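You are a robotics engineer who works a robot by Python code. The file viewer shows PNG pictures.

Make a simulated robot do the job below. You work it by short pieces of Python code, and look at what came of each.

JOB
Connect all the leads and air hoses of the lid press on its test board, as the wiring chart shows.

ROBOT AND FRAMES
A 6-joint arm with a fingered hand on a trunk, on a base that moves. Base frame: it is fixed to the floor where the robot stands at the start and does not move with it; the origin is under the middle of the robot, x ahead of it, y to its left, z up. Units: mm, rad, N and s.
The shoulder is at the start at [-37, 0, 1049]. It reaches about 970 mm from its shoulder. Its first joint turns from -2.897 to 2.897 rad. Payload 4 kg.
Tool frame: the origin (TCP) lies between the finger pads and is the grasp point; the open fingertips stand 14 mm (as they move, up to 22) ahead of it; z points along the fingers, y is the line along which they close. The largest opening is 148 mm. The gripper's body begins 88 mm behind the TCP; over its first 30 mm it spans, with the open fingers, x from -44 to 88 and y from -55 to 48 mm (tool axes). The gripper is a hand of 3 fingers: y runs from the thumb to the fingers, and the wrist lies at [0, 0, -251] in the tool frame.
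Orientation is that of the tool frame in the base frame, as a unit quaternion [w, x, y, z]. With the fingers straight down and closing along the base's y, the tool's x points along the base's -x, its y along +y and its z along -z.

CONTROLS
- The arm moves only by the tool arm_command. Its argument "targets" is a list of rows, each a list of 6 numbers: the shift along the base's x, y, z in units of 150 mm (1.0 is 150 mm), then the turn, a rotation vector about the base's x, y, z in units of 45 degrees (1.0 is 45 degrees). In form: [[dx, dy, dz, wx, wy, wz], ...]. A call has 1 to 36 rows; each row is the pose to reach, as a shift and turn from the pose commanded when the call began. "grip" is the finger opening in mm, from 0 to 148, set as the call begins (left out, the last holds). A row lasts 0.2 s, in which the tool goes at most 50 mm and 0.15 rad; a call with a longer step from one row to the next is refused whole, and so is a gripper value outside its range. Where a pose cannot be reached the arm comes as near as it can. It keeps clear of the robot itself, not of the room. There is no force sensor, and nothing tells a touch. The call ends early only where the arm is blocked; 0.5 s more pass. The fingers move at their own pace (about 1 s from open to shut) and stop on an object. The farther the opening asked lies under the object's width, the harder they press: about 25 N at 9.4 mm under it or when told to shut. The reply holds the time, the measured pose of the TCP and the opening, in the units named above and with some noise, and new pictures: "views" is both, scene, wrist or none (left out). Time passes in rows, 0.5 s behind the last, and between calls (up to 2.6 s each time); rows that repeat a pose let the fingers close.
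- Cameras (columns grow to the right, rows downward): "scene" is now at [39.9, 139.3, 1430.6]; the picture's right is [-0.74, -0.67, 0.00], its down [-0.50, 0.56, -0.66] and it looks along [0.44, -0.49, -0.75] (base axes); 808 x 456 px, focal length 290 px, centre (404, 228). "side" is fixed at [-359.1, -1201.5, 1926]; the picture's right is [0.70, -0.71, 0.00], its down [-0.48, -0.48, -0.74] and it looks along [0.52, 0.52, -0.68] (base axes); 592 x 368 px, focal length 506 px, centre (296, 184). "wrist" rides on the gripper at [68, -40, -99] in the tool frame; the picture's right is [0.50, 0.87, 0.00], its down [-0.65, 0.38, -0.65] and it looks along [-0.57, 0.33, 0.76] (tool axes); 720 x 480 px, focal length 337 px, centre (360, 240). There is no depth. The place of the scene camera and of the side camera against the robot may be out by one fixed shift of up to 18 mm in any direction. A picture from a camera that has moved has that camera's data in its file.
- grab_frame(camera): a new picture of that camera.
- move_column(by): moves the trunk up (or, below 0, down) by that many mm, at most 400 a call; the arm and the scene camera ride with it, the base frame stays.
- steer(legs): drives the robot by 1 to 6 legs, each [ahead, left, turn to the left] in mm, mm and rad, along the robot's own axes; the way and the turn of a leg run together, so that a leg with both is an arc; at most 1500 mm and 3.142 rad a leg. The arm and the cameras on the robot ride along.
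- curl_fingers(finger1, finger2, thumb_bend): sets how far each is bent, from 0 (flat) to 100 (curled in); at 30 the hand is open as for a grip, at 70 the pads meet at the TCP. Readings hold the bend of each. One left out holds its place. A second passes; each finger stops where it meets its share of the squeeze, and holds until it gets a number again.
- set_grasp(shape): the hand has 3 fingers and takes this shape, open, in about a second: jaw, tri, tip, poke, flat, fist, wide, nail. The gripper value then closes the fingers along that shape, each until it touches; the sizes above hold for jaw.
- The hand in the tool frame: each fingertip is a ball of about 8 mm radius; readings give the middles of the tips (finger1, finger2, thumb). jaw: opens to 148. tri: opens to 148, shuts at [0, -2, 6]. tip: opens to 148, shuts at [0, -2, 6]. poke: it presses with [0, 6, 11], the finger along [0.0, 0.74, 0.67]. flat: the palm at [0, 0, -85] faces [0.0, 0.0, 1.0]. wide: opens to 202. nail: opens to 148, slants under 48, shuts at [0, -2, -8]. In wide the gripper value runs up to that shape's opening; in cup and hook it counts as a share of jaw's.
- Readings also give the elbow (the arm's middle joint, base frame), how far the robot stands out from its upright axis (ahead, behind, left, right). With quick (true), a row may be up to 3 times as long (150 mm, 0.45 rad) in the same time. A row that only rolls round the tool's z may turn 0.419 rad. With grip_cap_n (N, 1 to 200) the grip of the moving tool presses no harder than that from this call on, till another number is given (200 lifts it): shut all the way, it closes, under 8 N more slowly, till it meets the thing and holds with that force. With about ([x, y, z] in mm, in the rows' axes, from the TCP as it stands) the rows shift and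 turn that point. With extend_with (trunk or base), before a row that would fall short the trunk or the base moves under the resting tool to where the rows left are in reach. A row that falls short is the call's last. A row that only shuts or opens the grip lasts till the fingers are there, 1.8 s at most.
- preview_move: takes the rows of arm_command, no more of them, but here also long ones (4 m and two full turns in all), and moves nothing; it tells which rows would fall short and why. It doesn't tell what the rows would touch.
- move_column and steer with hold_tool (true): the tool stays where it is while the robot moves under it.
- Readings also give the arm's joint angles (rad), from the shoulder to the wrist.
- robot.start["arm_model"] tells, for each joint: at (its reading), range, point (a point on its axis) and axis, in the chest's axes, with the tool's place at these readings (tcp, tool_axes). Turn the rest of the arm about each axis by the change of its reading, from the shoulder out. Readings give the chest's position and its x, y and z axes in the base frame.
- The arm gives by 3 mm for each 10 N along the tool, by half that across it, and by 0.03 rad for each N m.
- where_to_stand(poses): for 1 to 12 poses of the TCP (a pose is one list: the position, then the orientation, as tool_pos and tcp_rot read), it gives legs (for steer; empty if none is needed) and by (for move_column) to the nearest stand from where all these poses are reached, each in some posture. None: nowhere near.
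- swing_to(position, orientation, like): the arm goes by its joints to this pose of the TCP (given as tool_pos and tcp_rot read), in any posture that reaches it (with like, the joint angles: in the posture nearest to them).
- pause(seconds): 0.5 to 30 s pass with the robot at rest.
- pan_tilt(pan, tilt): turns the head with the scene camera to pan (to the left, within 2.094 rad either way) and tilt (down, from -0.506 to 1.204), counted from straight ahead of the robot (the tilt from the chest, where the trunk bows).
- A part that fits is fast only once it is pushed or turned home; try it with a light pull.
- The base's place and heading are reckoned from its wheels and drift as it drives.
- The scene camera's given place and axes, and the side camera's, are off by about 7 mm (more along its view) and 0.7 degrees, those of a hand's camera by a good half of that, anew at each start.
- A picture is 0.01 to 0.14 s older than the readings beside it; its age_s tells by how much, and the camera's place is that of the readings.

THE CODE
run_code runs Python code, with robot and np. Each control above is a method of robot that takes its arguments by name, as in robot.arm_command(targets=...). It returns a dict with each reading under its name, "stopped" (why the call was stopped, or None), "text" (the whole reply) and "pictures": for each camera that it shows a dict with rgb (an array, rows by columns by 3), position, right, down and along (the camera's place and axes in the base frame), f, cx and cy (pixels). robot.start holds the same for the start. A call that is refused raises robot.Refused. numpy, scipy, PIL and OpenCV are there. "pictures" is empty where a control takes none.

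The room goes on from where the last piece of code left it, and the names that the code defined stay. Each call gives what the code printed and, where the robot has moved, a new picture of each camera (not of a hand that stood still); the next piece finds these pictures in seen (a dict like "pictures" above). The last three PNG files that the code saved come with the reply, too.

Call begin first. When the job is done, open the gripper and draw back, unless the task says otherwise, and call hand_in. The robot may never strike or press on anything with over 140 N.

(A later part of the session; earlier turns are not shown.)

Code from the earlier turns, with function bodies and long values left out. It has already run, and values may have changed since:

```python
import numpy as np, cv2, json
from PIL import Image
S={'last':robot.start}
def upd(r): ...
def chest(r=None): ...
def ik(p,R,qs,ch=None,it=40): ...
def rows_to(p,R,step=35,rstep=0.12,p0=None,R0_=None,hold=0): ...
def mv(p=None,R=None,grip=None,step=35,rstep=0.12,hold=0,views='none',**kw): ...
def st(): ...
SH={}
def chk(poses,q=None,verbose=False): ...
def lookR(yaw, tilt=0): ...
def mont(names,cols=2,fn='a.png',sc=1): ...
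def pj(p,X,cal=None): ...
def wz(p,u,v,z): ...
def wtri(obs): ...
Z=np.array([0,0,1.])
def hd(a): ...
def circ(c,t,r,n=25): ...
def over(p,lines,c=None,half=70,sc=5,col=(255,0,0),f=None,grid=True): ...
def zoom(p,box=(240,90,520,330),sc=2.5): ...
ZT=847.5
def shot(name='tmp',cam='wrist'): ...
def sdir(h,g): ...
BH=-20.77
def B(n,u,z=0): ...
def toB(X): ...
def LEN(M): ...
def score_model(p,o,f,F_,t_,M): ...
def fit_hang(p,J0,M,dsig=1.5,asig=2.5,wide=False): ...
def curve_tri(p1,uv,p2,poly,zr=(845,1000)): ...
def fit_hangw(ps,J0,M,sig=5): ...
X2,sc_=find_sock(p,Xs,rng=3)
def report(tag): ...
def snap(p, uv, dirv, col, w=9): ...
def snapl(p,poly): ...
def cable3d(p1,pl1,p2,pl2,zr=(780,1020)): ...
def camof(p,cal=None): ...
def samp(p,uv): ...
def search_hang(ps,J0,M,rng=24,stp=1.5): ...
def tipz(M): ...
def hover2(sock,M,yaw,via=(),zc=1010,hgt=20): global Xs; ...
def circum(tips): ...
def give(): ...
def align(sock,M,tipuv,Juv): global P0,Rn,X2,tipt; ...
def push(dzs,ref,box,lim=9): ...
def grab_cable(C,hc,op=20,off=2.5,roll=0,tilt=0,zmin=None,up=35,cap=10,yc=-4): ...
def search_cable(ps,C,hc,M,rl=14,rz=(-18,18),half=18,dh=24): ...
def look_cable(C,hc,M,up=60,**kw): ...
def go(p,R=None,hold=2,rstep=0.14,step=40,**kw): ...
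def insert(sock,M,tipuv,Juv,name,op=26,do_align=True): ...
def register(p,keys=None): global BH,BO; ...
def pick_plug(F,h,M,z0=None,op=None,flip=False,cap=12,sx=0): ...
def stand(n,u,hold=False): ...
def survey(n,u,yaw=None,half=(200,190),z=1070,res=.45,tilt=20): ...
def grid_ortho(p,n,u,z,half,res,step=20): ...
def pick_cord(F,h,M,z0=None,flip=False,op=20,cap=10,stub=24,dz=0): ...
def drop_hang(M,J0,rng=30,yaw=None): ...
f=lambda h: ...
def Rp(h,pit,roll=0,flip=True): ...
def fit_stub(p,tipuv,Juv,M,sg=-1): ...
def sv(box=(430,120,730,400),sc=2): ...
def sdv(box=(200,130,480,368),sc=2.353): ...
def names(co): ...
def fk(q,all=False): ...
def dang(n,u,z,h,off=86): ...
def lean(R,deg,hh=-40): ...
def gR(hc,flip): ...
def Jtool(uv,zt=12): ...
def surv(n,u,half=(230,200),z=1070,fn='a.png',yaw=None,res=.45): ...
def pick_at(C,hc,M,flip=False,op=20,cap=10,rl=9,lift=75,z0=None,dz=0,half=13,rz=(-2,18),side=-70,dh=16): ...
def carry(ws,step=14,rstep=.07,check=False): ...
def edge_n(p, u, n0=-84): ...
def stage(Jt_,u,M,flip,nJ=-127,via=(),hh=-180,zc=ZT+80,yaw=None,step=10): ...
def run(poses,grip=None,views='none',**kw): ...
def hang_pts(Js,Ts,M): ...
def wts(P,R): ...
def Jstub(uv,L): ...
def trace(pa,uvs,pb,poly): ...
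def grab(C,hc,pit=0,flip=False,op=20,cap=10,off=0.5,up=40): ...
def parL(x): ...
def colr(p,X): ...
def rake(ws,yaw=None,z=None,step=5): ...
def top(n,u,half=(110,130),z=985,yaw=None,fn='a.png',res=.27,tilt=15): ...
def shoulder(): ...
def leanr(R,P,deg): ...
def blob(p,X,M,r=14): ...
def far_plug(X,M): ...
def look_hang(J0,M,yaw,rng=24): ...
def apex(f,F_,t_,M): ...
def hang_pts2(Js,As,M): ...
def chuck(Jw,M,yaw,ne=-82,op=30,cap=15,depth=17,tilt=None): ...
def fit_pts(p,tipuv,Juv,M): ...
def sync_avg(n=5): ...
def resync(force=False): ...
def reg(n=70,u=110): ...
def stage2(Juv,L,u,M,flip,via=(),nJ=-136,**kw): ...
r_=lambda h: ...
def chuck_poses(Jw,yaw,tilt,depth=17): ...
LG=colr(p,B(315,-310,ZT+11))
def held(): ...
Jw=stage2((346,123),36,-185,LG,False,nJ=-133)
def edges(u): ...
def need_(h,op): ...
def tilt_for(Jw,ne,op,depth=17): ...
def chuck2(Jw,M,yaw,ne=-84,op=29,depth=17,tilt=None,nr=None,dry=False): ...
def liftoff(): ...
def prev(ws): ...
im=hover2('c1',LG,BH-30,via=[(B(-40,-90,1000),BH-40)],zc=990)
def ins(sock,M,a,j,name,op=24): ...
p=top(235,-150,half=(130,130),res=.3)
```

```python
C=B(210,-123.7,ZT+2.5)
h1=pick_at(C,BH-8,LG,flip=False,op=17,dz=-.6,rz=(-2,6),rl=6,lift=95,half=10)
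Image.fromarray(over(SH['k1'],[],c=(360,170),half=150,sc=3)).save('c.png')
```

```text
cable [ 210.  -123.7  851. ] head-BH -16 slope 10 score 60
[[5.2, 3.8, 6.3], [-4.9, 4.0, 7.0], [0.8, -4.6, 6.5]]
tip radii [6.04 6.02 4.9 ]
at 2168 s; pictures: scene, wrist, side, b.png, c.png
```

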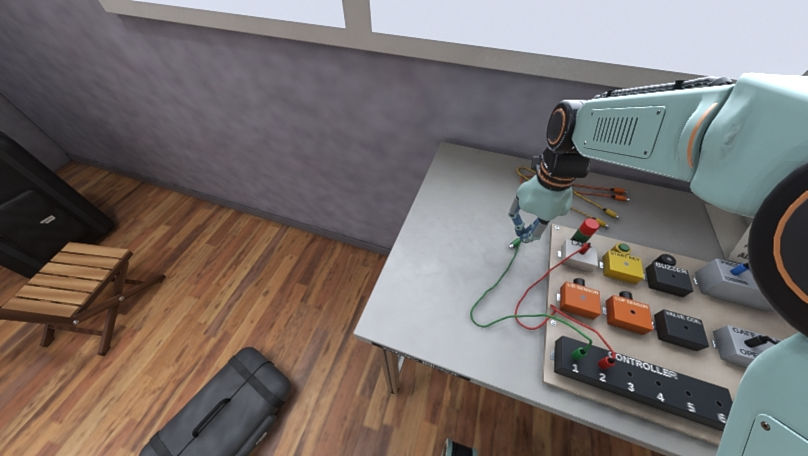

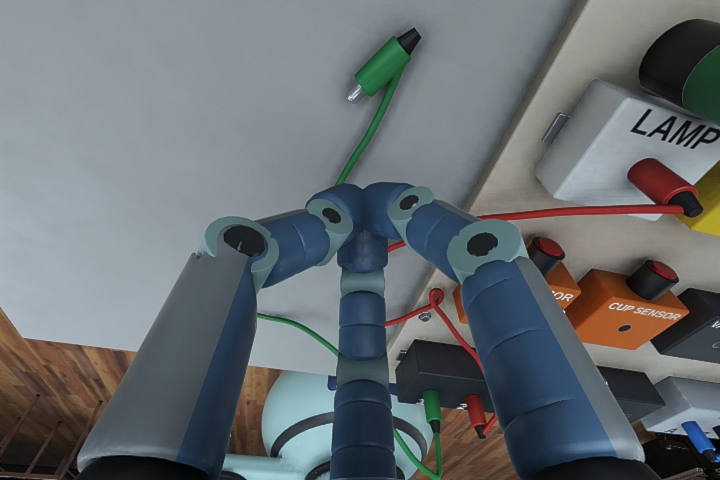

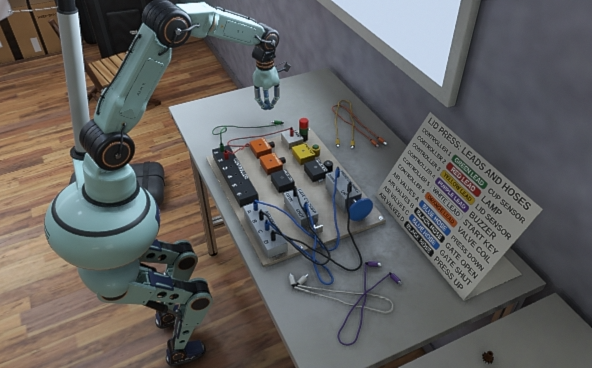

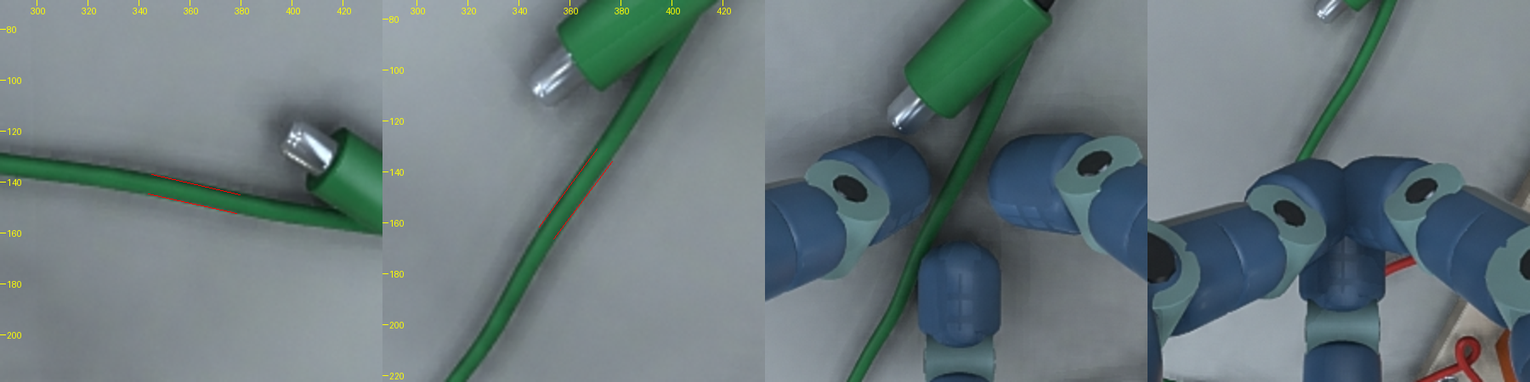

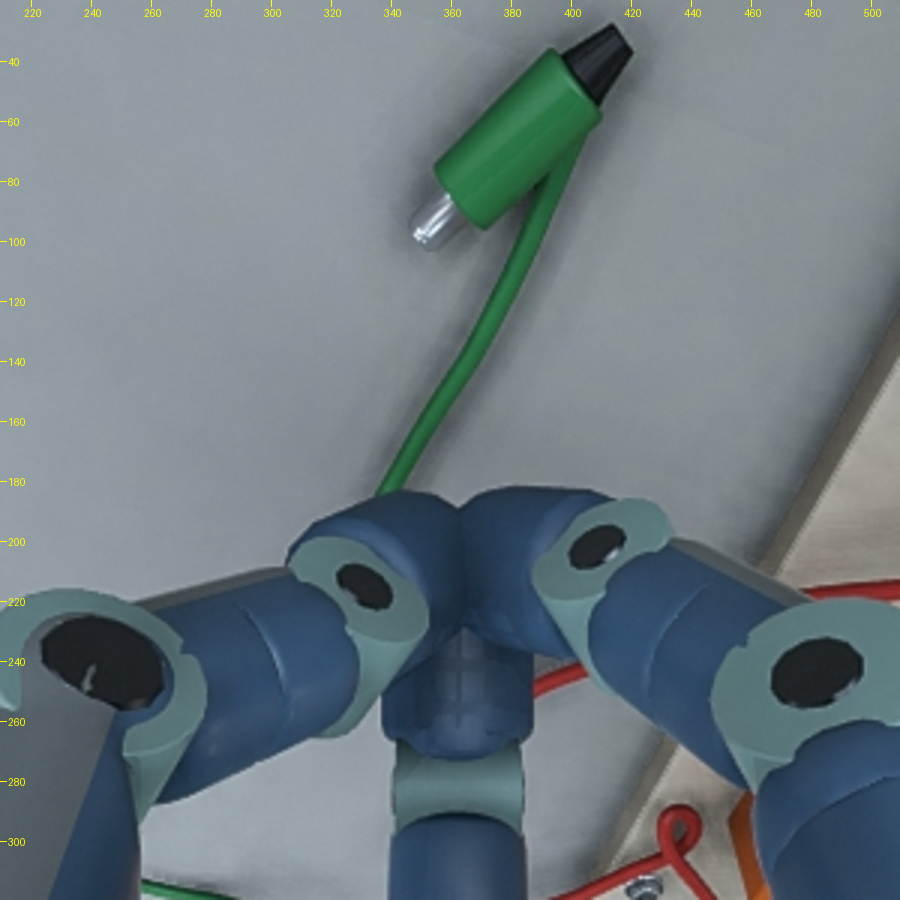

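```python
def repick(C,h1,dz,op=17,lift=40,flip=False,cap=10):
    R=gR(h1,flip); G=np.r_[C[:2],ZT+18.3+dz]-R@[0,-4,0]
    mv(G+Z*25,R,grip=op,step=12,hold=3); mv(G,step=4,hold=2); e,p=give(); print('give',e,S['last']['fingertips']); im1=zoom(p,(248,90,473,315),2)
    mv(grip=0,hold=4,grip_cap_n=cap); e,p=give(); print('give',e,S['last']['fingertips']); im2=zoom(p,(248,90,473,315),2)
    mv(G+Z*lift,step=4,hold=3); held(); im3=zoom(shot('k1'),(248,90,473,315),2); mont([im1,im2,im3],3,'b.png')
p=SH['k1']; print(toB(wz(p,362,146,ZT+2.2)),toB(wz(p,345,172,ZT+2.2)),toB(wz(p,380,112,ZT+2.2)))
C=wz(p,361,148,ZT+2.2); repick(C,BH-10,-2.2)
```

```text
[ 199.8  -117.37  849.7 ] [ 180.22 -123.52  849.7 ] [ 221.89 -112.55  849.7 ]
give [-0.46 -0.02  1.44] [[14.1, 7.2, 6.9], [-14.3, 7.6, 6.1], [1.0, -16.7, 6.4]]
give [-1.56  0.08  2.89] [[6.6, 3.8, 6.5], [-6.8, 5.2, 7.8], [-0.3, -6.6, 8.7]]
tip radii [6.96 8.56 6.6 ]
at 2179 s; pictures: scene, wrist, side, b.png
```

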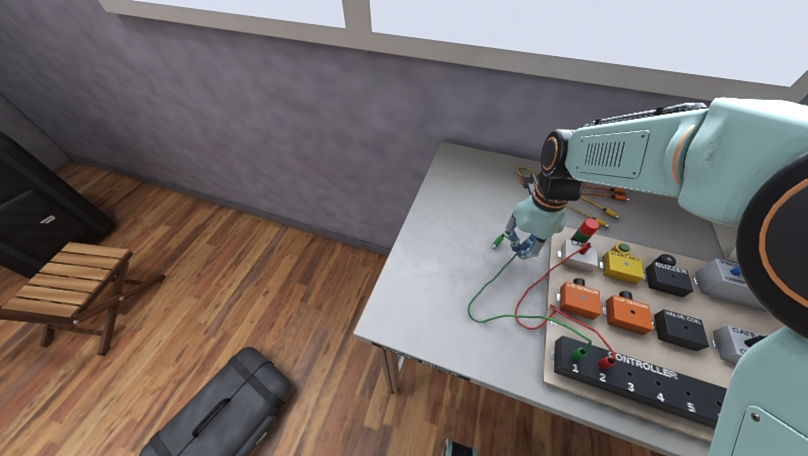

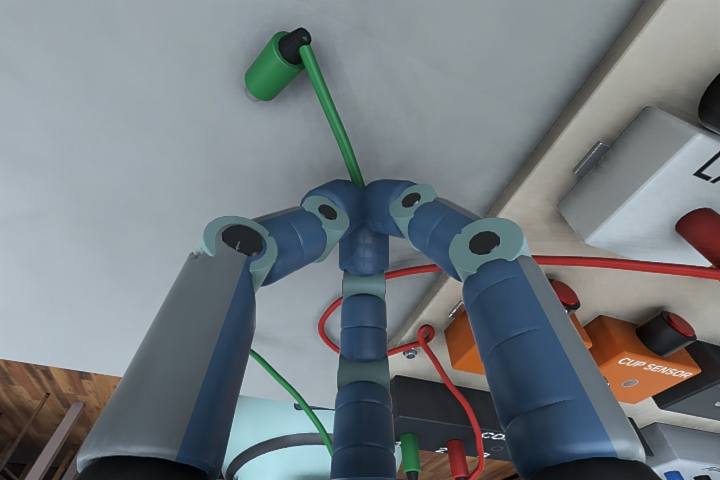

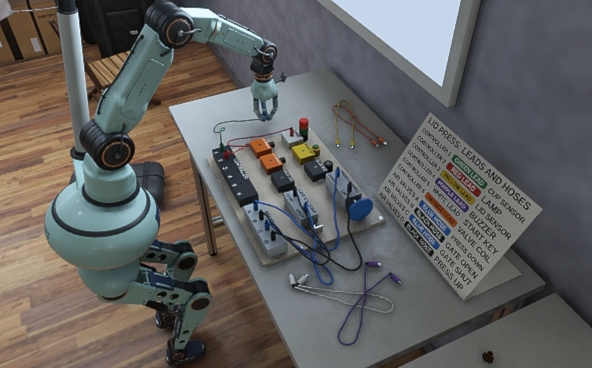

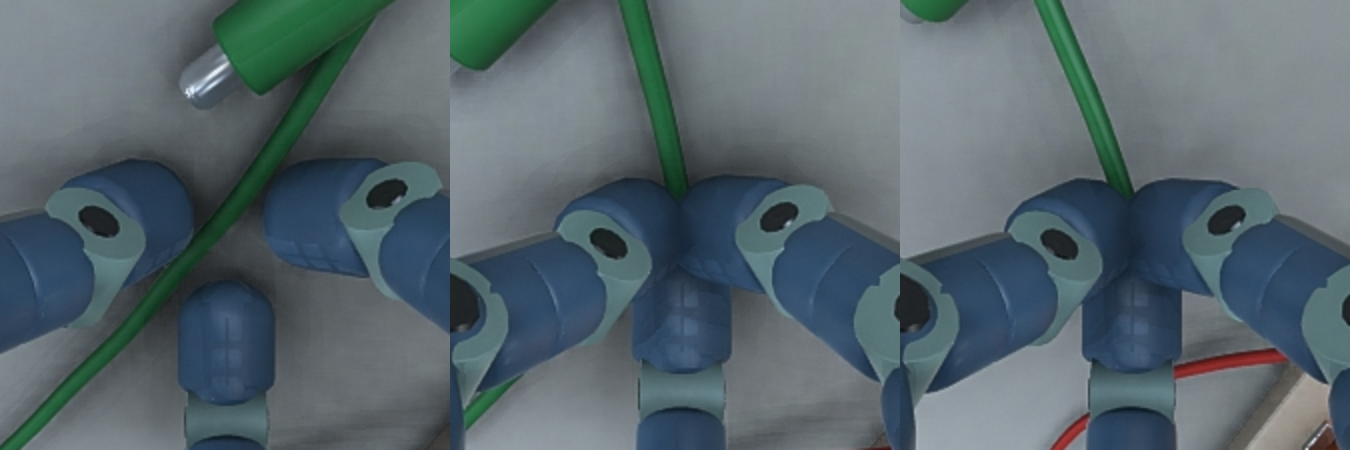

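```python
mv(np.r_[S['p'][:2],ZT+115],step=8)
carry([(B(205,-200,ZT+115),gR(BH+45,False)),(B(150,-280,ZT+115),gR(BH+110,False)),(B(40,-290,ZT+115),gR(BH+165,False))],step=12)
stand(-440,-10,hold=True); sync_avg(3)
carry([(B(-60,-275,ZT+110),gR(BH+182,False))],step=10)
```

```text
tip radii [6.41 8.2  6.6 ]
stand [-438.86  -10.27    0.  ] -0.364
sync [ 0.1   0.   -0.23] [-0.  0.  0.]
tip radii [7.14 8.2  6.6 ]
at 2201 s; pictures: scene, wrist, side
```

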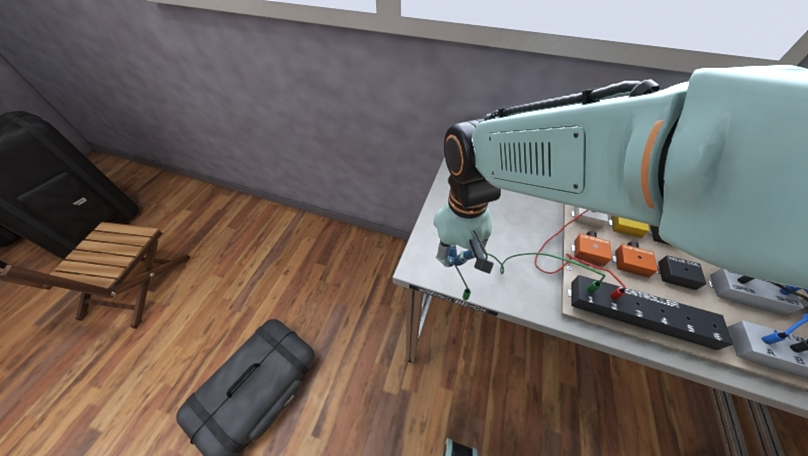

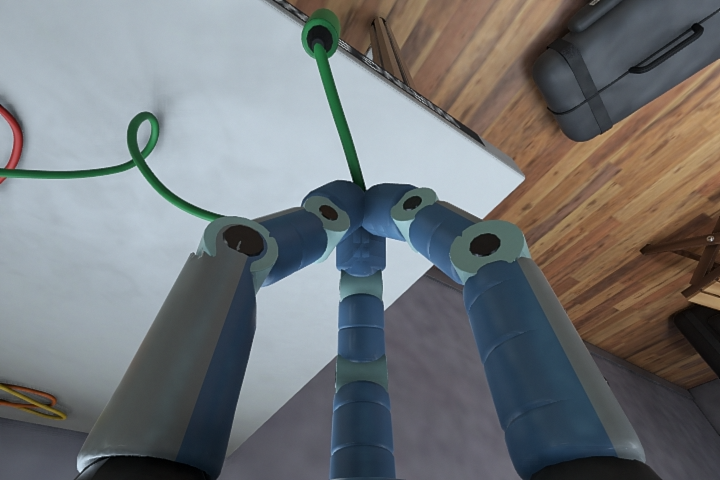

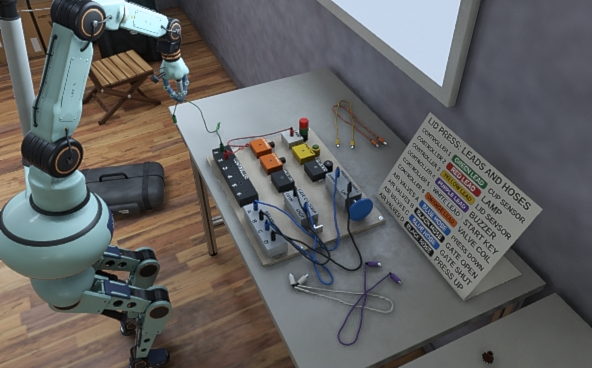

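```python
carry([(B(-108,-272,ZT+80),gR(BH+182,False)),(B(-108,-272,ZT+22),gR(BH+182,False))],step=8)
Image.fromarray(sv((350,170,650,400),3)).save('a.png'); Image.fromarray(sdv((140,70,290,190),6)).save('b.png')
```

```text
tip radii [7.14 8.2  6.6 ]
at 2205 s; pictures: scene, wrist, side, a.png, b.png
```

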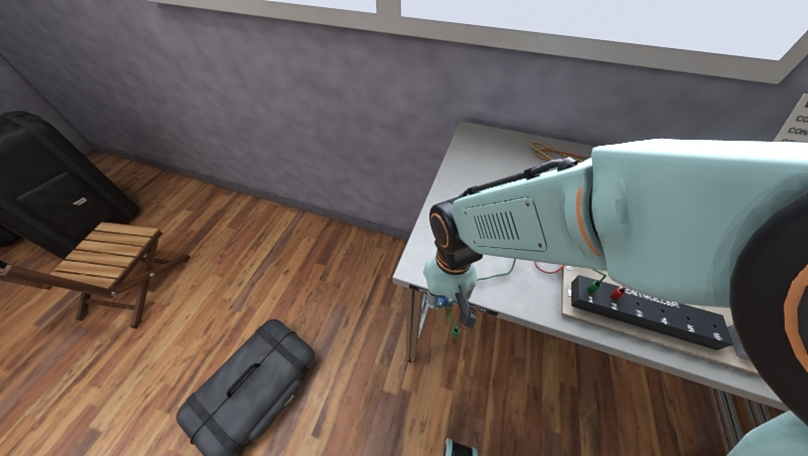

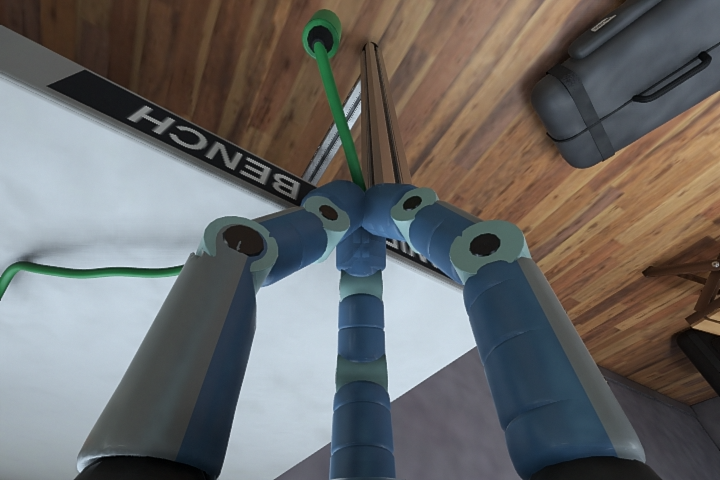

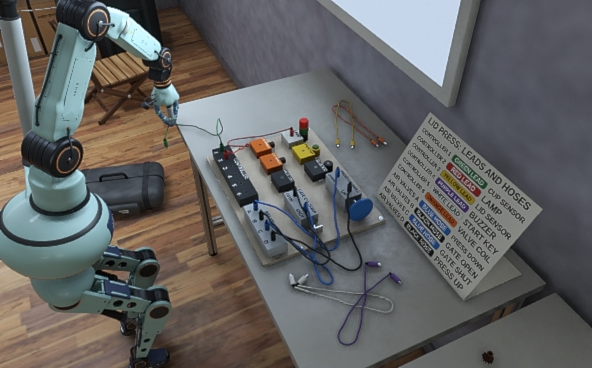

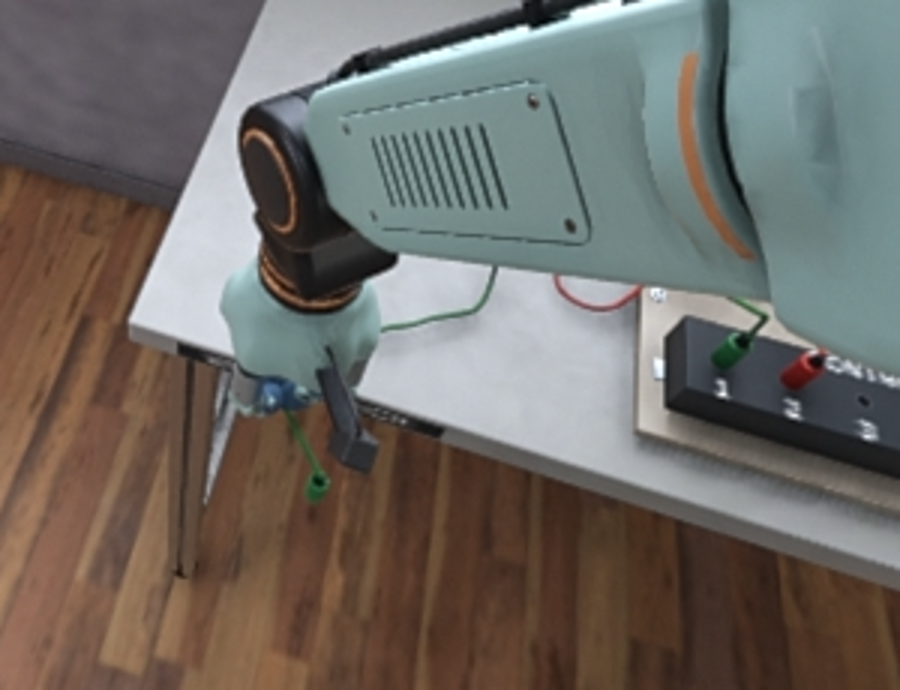

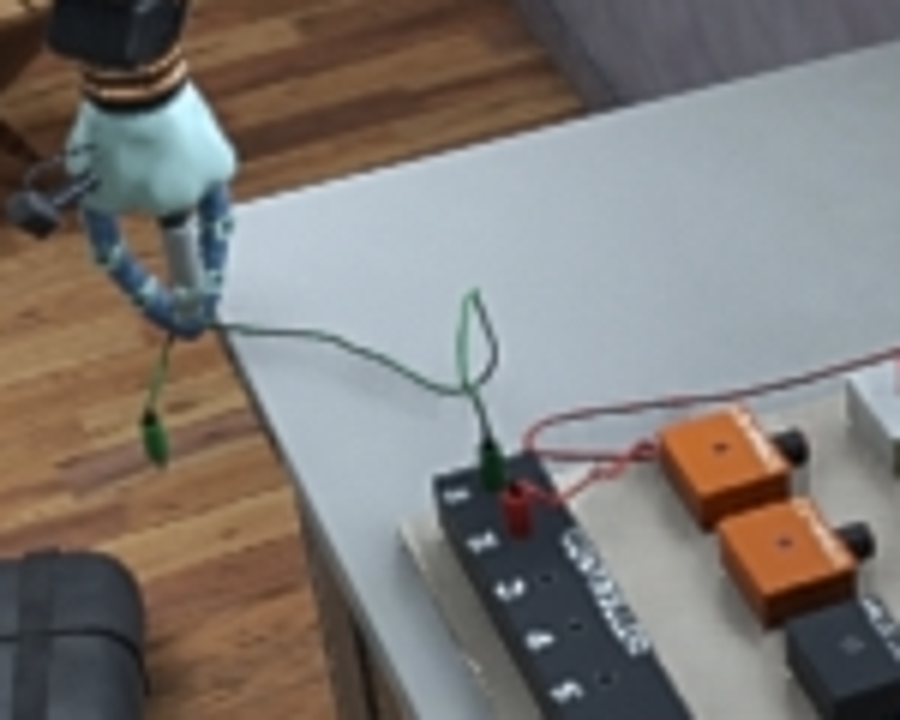

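```python
mv(grip=16,hold=3); mv(grip=44,hold=5); mv(S['p']+Z*50,step=10,hold=4)
Image.fromarray(sdv((140,70,290,220),5)).save('b.png')
```

```text
at 2212 s; pictures: scene, wrist, side, b.png
```

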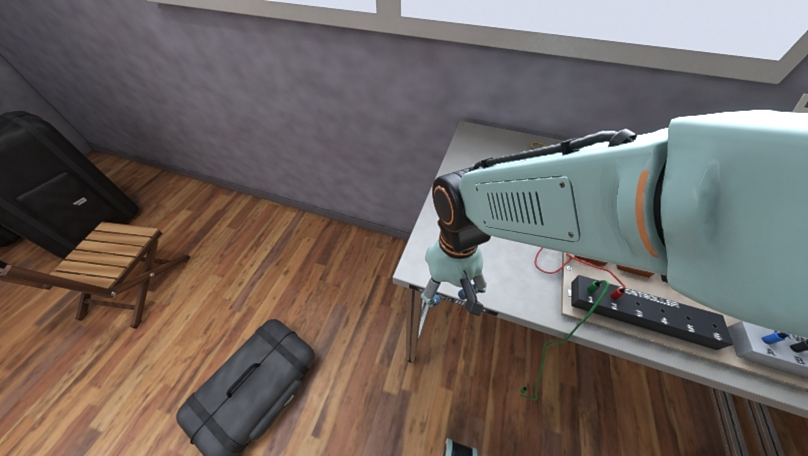

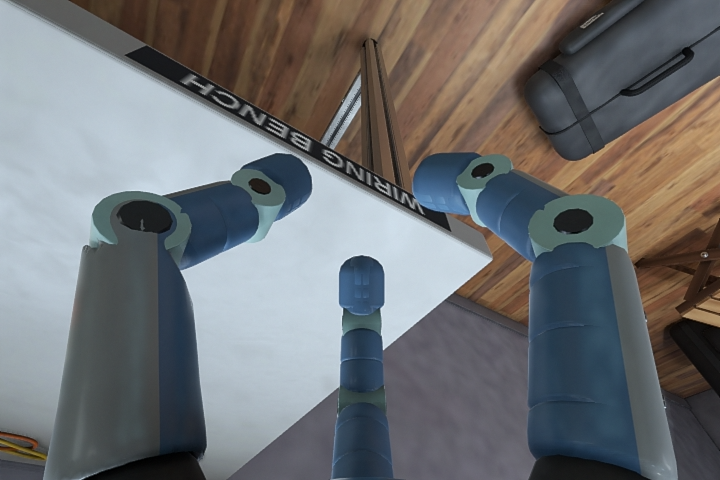

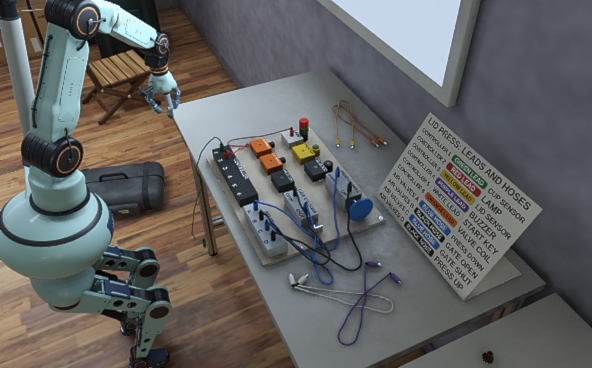

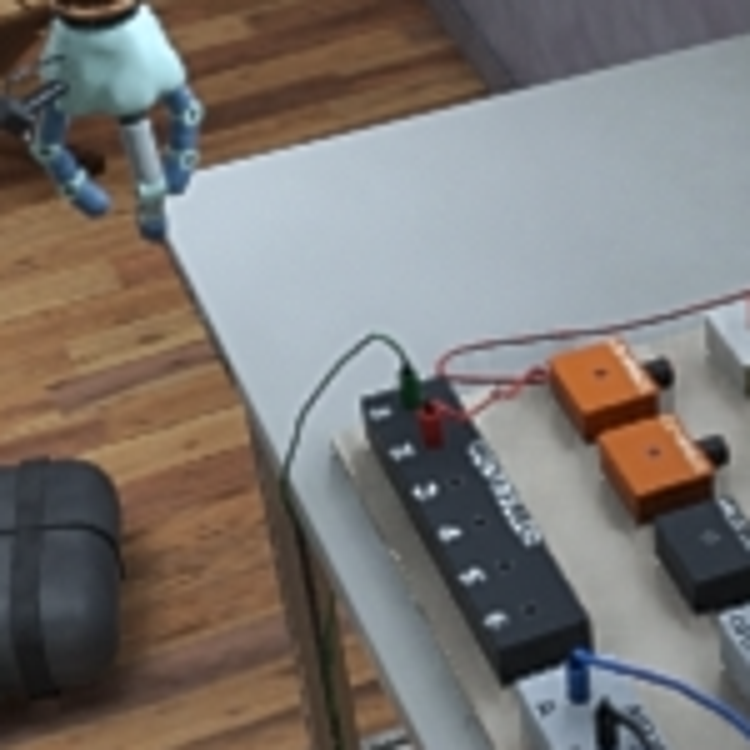

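```python
upd(robot.pause(seconds=3))
a=shot('sc','scene'); b=shot('sd','side')
Image.fromarray(zoom(a,(490,260,650,420),5)).save('a.png'); Image.fromarray(zoom(b,(160,125,260,265),6)).save('b.png')
```

```text
at 2219 s; pictures: scene, wrist, side, a.png, b.png
```

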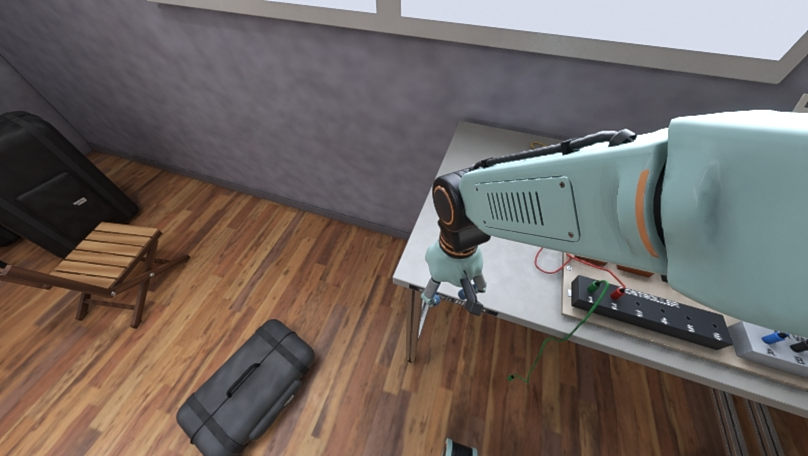

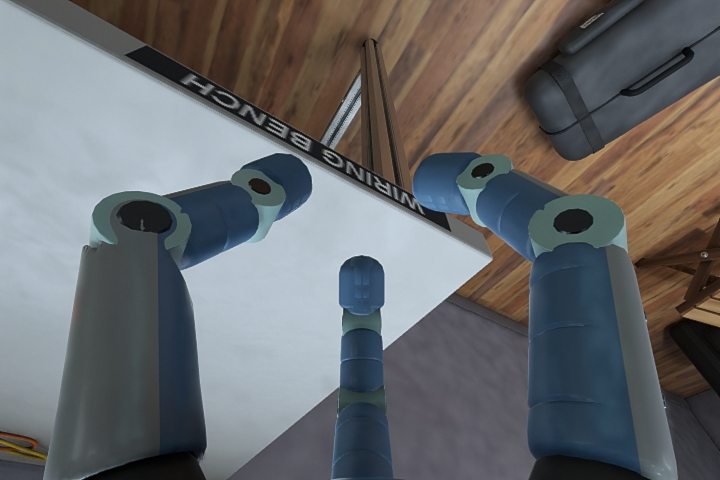

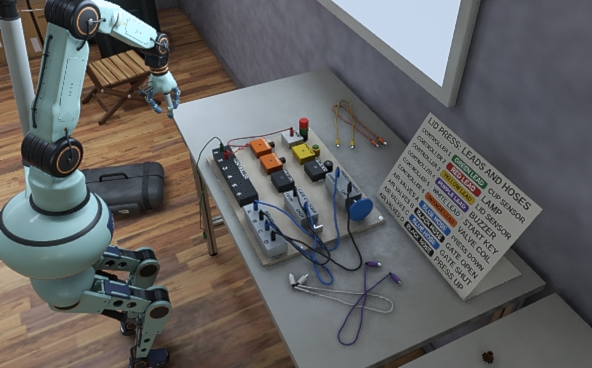

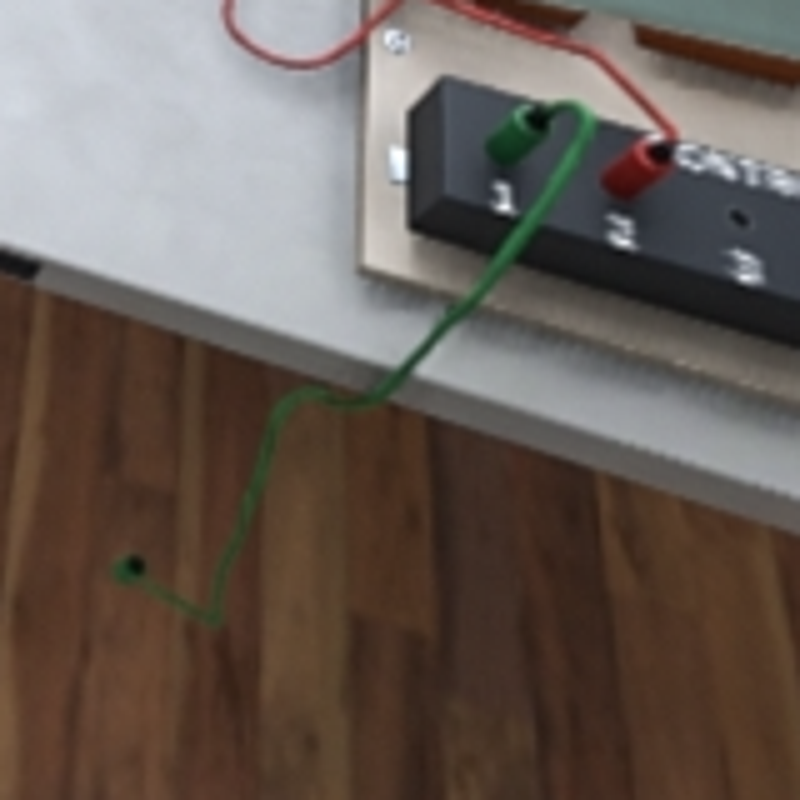

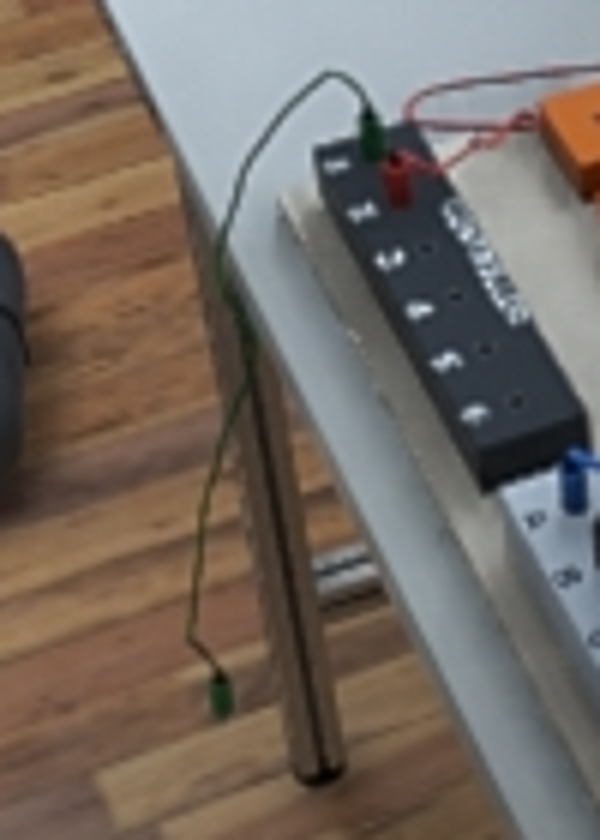

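```python
X,e=wtri([(a,516,374),(b,196.5,241)]); print(toB(X),e)
for k in range(4):
    upd(robot.pause(seconds=4)); X=far_plug(X,LG)
print(S['last']['trunk travel left (down, up)'])
for tilt in (15,25,35):
  for dn,du,dz in [(0,0,0),(-80,0,0),(-80,0,-150),(-160,0,-150),(-80,150,-150),(-80,150,0),(-160,100,-200)]:
    sh_=hd(BH)*dn+hd(BH-90)*du+Z*dz
    R=lean(lookR(BH-60,0),tilt,0); q,e=ik(X-R[:,2]*7-sh_,R,[-.3,.9,0,1.7,0,.5,0],it=80); t_,Rt,pts,axs=fk(q,True); c,C_=chest()
    print(tilt,dn,du,dz,q.round(2),'%.3f'%e,'elbow',toB(c+C_@pts[3]+sh_).round(),'wrist',toB(c+C_@pts[5]+sh_).round())
```

```text
[-119.33  -16.4   506.39] [[-0.2, 7.8], [4.6, -3.2]]
plug [-116.75  -21.08  495.02] [[0.1, -1.9], [-1.2, 0.7]]
plug [-116.75  -21.08  495.02] [[0.1, -1.9], [-1.2, 0.7]]
plug [-116.75  -21.08  495.02] [[0.1, -1.9], [-1.2, 0.7]]
plug [-116.75  -21.08  495.02] [[0.1, -1.9], [-1.2, 0.7]]
[-200.0, 117.0]
15 0 0 0 [-0.03  1.2   0.    2.12  0.02 -0.62  0.01] 0.000 elbow [ -99.  -22. 1081.] wrist [-183.  -21.  744.]
15 -80 0 0 [-0.03  1.17  0.    1.91  0.03 -0.38 -0.  ] 0.000 elbow [-180.  -19. 1092.] wrist [-184.  -21.  744.]
15 -80 0 -150 [-0.03  0.76  0.    2.18  0.05 -0.24 -0.02] 0.000 elbow [-229.  -18. 1089.] wrist [-184.  -21.  744.]
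15 -160 0 -150 [-0.03  0.81  0.    1.92  0.32 -0.03 -0.3 ] 0.000 elbow [-299.  -17. 1072.] wrist [-184.  -21.  744.]
15 -80 150 -150 [-0.39  0.79  0.    2.08  0.88 -0.21 -0.51] 0.000 elbow [-245.   29. 1083.] wrist [-184.  -21.  744.]
15 -80 150 0 [-0.37  1.19  0.    1.81  0.52 -0.31 -0.17] 0.000 elbow [-203.   10. 1090.] wrist [-184.  -21.  744.]
15 -160 100 -200 [-0.24  0.71  0.    1.92 -0.89  0.13  1.1 ] 0.000 elbow [-327.   27. 1057.] wrist [-183.  -21.  744.]
25 0 0 0 [-0.04  1.28  0.    2.17  0.03 -0.92  0.01] 0.000 elbow [ -97.  -24. 1052.] wrist [-226.  -21.  729.]
25 -80 0 0 [-0.03  1.22  0.    1.99  0.03 -0.68  0.  ] 0.000 elbow [-178.  -20. 1073.] wrist [-226.  -21.  729.]
25 -80 0 -150 [-0.03  0.8   0.    2.29  0.04 -0.56 -0.  ] 0.000 elbow [-222.  -19. 1076.] wrist [-226.  -21.  729.]
25 -160 0 -150 [-0.03  0.82  0.    2.04  0.05 -0.34 -0.02] 0.000 elbow [-298.  -17. 1069.] wrist [-226.  -21.  729.]
25 -80 150 -150 [-0.43  0.82  0.    2.18  0.54 -0.49 -0.13] 0.000 elbow [-245.   16. 1074.] wrist [-226.  -21.  729.]
25 -80 150 0 [-0.4   1.23  0.    1.88  0.42 -0.59 -0.02] 0.000 elbow [-206.   -3. 1075.] wrist [-226.  -21.  729.]
25 -160 100 -200 [-0.26  0.7   0.    2.05  0.61 -0.26 -0.38] 0.000 elbow [-329.   21. 1058.] wrist [-226.  -21.  729.]
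35 0 0 0 [-0.04  1.39  0.    2.18  0.03 -1.22  0.02] 0.000 elbow [ -99.  -26. 1012.] wrist [-265.  -21.  706.]
35 -80 0 0 [-0.03  1.3   0.    2.02  0.03 -0.97  0.01] 0.000 elbow [-177.  -22. 1043.] wrist [-265.  -21.  706.]
35 -80 0 -150 [-0.04  0.88  0.    2.36  0.03 -0.88  0.  ] 0.000 elbow [-209.  -21. 1049.] wrist [-265.  -21.  706.]
35 -160 0 -150 [-0.03  0.87  0.    2.13  0.03 -0.65 -0.01] 0.000 elbow [-290.  -18. 1053.] wrist [-265.  -21.  706.]
35 -80 150 -150 [-0.47  0.89  0.    2.24  0.48 -0.78 -0.01] 0.000 elbow [-241.   -2. 1052.] wrist [-265.  -21.  706.]
35 -80 150 0 [-0.44  1.3   0.    1.92  0.41 -0.86  0.05] 0.000 elbow [-211.  -17. 1050.] wrist [-265.  -21.  706.]
35 -160 100 -200 [-0.28  0.74  0.    2.15  0.38 -0.55 -0.13] 0.000 elbow [-323.   13. 1047.] wrist [-265.  -21.  706.]
at 2238 s; pictures: scene, wrist, side
```

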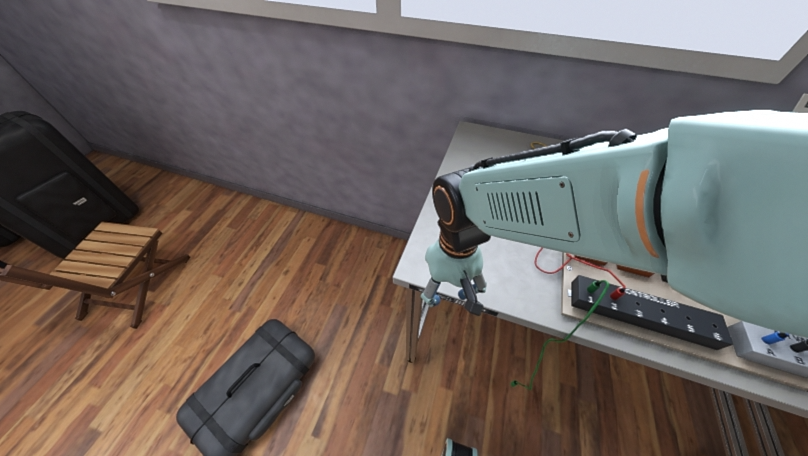

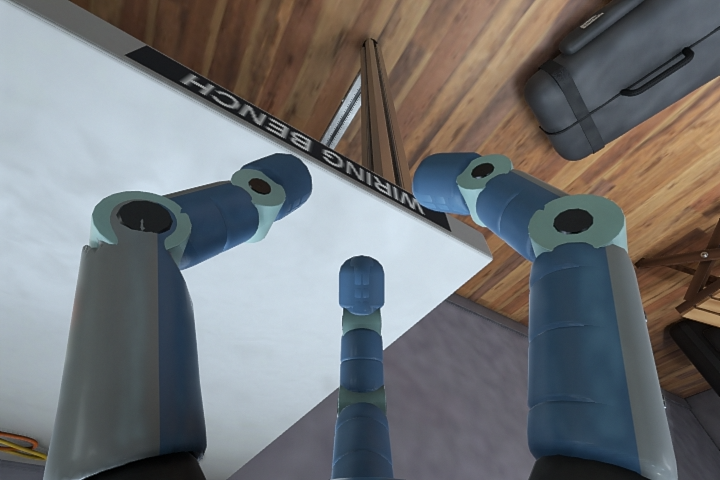

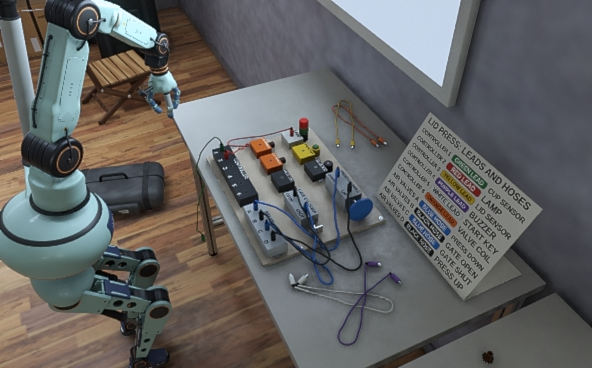

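```python
a=SH['sc'];b=SH['sd']; Image.fromarray(np.hstack([zoom(a,(490,300,600,410),6),zoom(b,(160,150,250,260),6)])).save('b.png')
mv(S['p']+Z*40,step=20); go(B(-200,-150,930),lookR(BH-30,0),grip=100); stand(-600,40); sync_avg(3)
Xg=X.copy()
ws=[(B(-260,-60,800),lean(lookR(BH,0),10,0)),(B(-225,-25,600),lean(lookR(BH,0),25,0))]
print(chk(rows_to(*ws[0])+rows_to(*ws[1],p0=ws[0][0],R0_=ws[0][1]))); prev(ws)
```

```text
stand [-595.32   39.85    0.  ] -0.374
sync [-0.03 -0.1  -0.2 ] [-0.09  0.07 -0.  ]
(np.float64(-0.10402075380784392), np.float64(1.0570190594073763), array([-0.19,  0.96,  0.  ,  2.25, -2.97,  0.68,  2.11]))
would fall short: row 2 (row 2: joint 4 at its end (1 is at the shoulder); short by 32.0 mm and 0.052 rad; another posture of the arm reaches the last pose; with extend_with the robot looks for a place from which the rows are in reach)
fingertips at the last pose, as now bent (base frame): [[170.0, 36.0, 582.0], [225.0, -39.0, 619.0], [133.0, -57.0, 582.0]]
at 2245 s; pictures: scene, wrist, side, b.png
```

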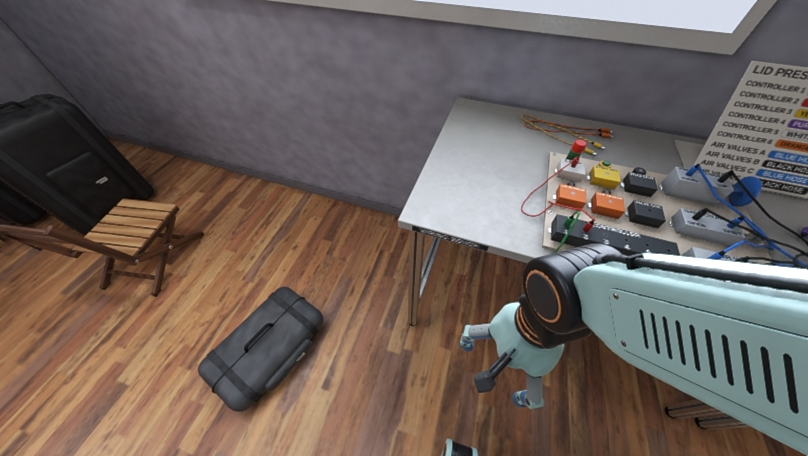

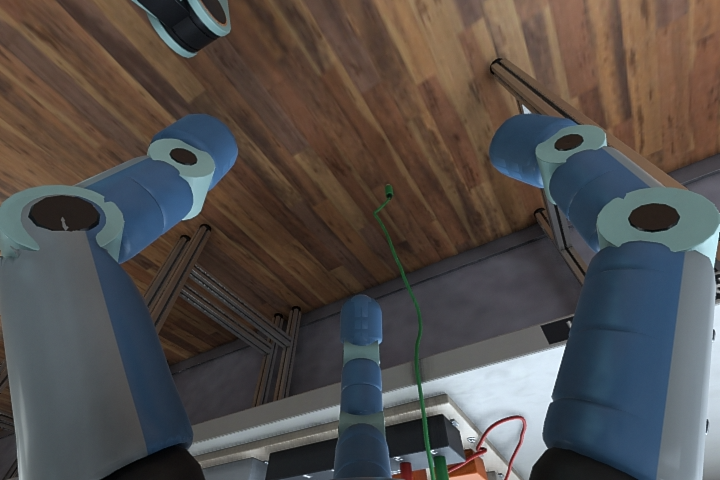

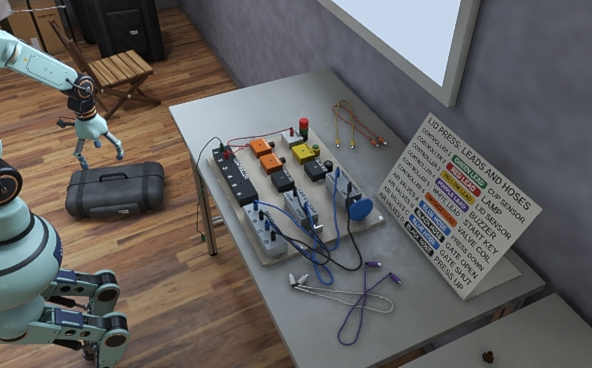

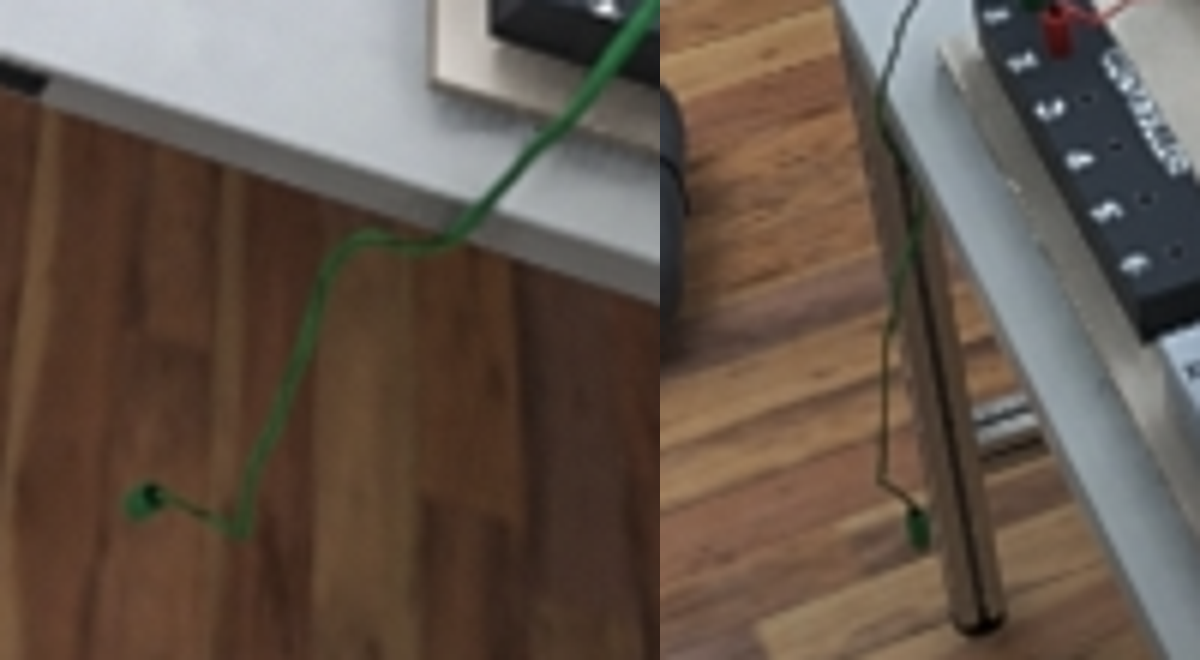

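```python
pa=shot('d1'); go(B(-270,130,800),lookR(BH+35,0),grip=130,hold=5); resync(); pb=shot('d2')
mont([over(pa,[],c=(400,290),half=130,sc=3),over(pb,[],c=tuple(pj(pb,Xg+Z*130)),half=130,sc=3)]); st()
```

```text
t 2247.6 pos [  74.3 -148.6  799.3] err [-2.17 -0.19 -0.7 ] rerr [-0.21  0.15 -0.03] g 130.2 q [0.243, 0.33, 0.0, 2.265, 0.096, 0.372, -1.986]
at 2248 s; pictures: scene, wrist, side, a.png
```

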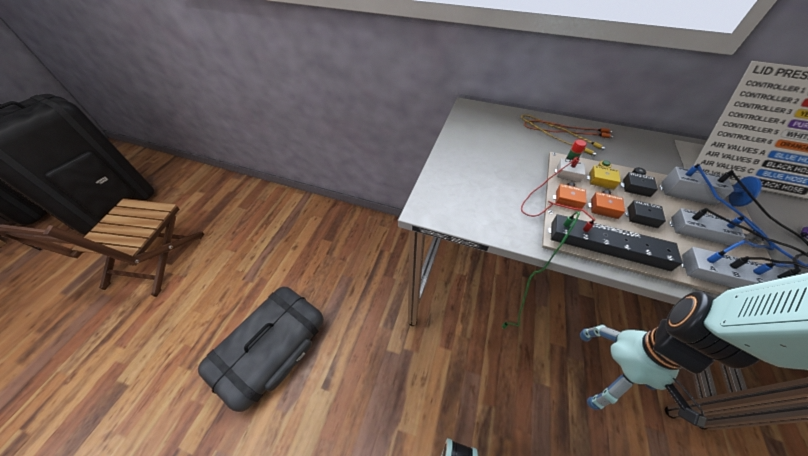

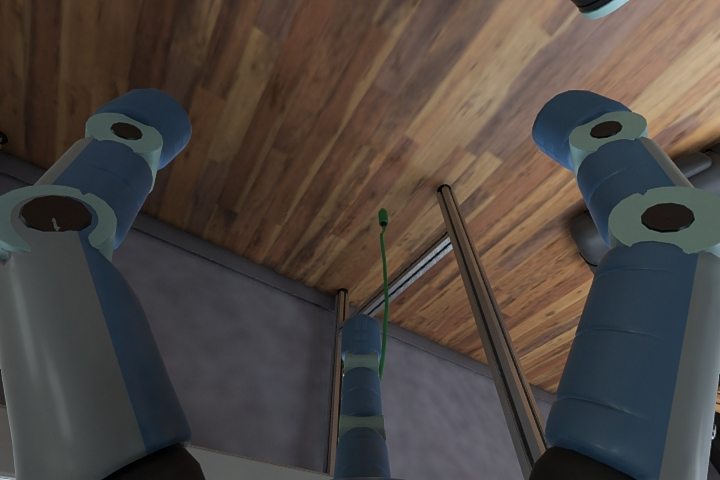

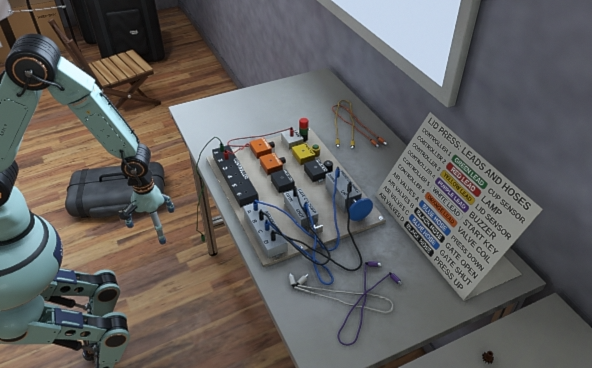

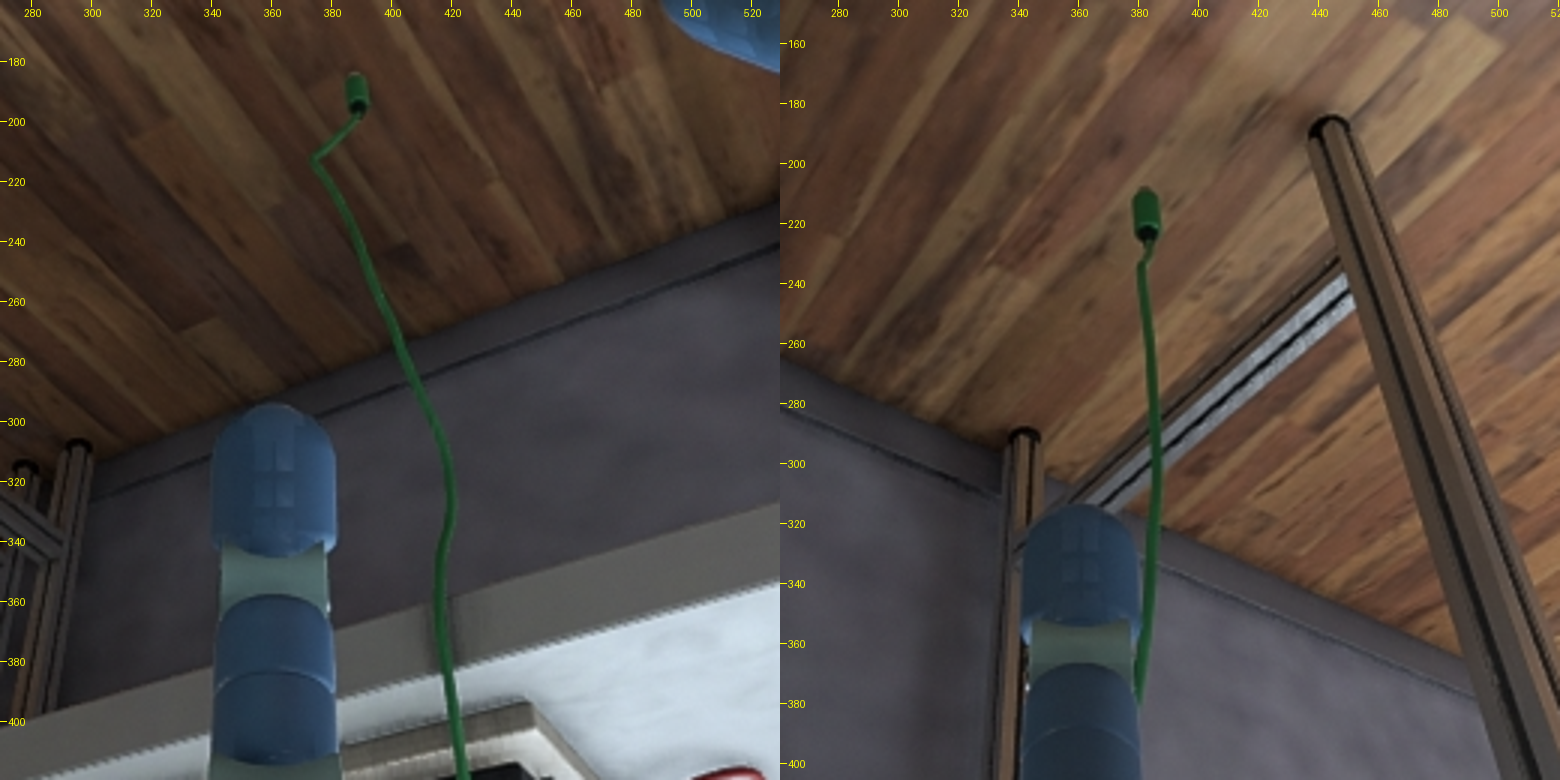

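```python
Jw,e=wtri([(pa,389.3,198),(pb,383,225.5)]); print('J',toB(Jw),e)
K,e=wtri([(pa,374.5,212.5),(pb,381,234)]); print('K',toB(K),e)
def trace2(pa,uvs,pb,poly,z0=400,z1=950):
    poly=np.array(poly,float); out=[]
    for uv in uvs:
        zs=np.arange(z0,z1,.5); Xs_=np.array([wz(pa,*uv,z) for z in zs]); q=pj(pb,Xs_)
        A_,B_=poly[:-1],poly[1:]; t=np.clip(((q[:,None]-A_)*(B_-A_)).sum(2)/((B_-A_)**2).sum(1),0,1)
        d=np.linalg.norm(q[:,None]-(A_+t[...,None]*(B_-A_)),axis=2).min(1); k=d.argmin(); out.append(Xs_[k]); print(uv,toB(Xs_[k]),'%.1f'%d[k])
    return out
cord=trace2(pa,[(384,228),(391,245),(398,261),(407,282),(416,304),(419.5,327),(416,352)],pb,[(381,234),(384,262),(385.5,290),(385.5,320),(383,355),(379,380),(372,420)])
```

```text
J [-112.48  -19.37  525.37] [[0.0, 0.0], [0.0, -0.0]]
K [-131.98    2.18  577.4 ] [[0.1, 0.2], [0.1, -0.3]]
(384, 228) [-121.69   -7.42  612.5 ] 0.1
(391, 245) [-114.16  -12.81  648.5 ] 0.0
(398, 261) [-105.56  -17.29  677.5 ] 0.0
(407, 282) [-92.63 -21.54 710.  ] 0.2
(416, 304) [-77.95 -24.38 739.5 ] 0.0
(419.5, 327) [-69.75 -21.25 770.  ] 1.0
(416, 352) [-59.56  -7.96 796.5 ] 38.6
at 2248 s; pictures: none, as the robot has not moved
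```

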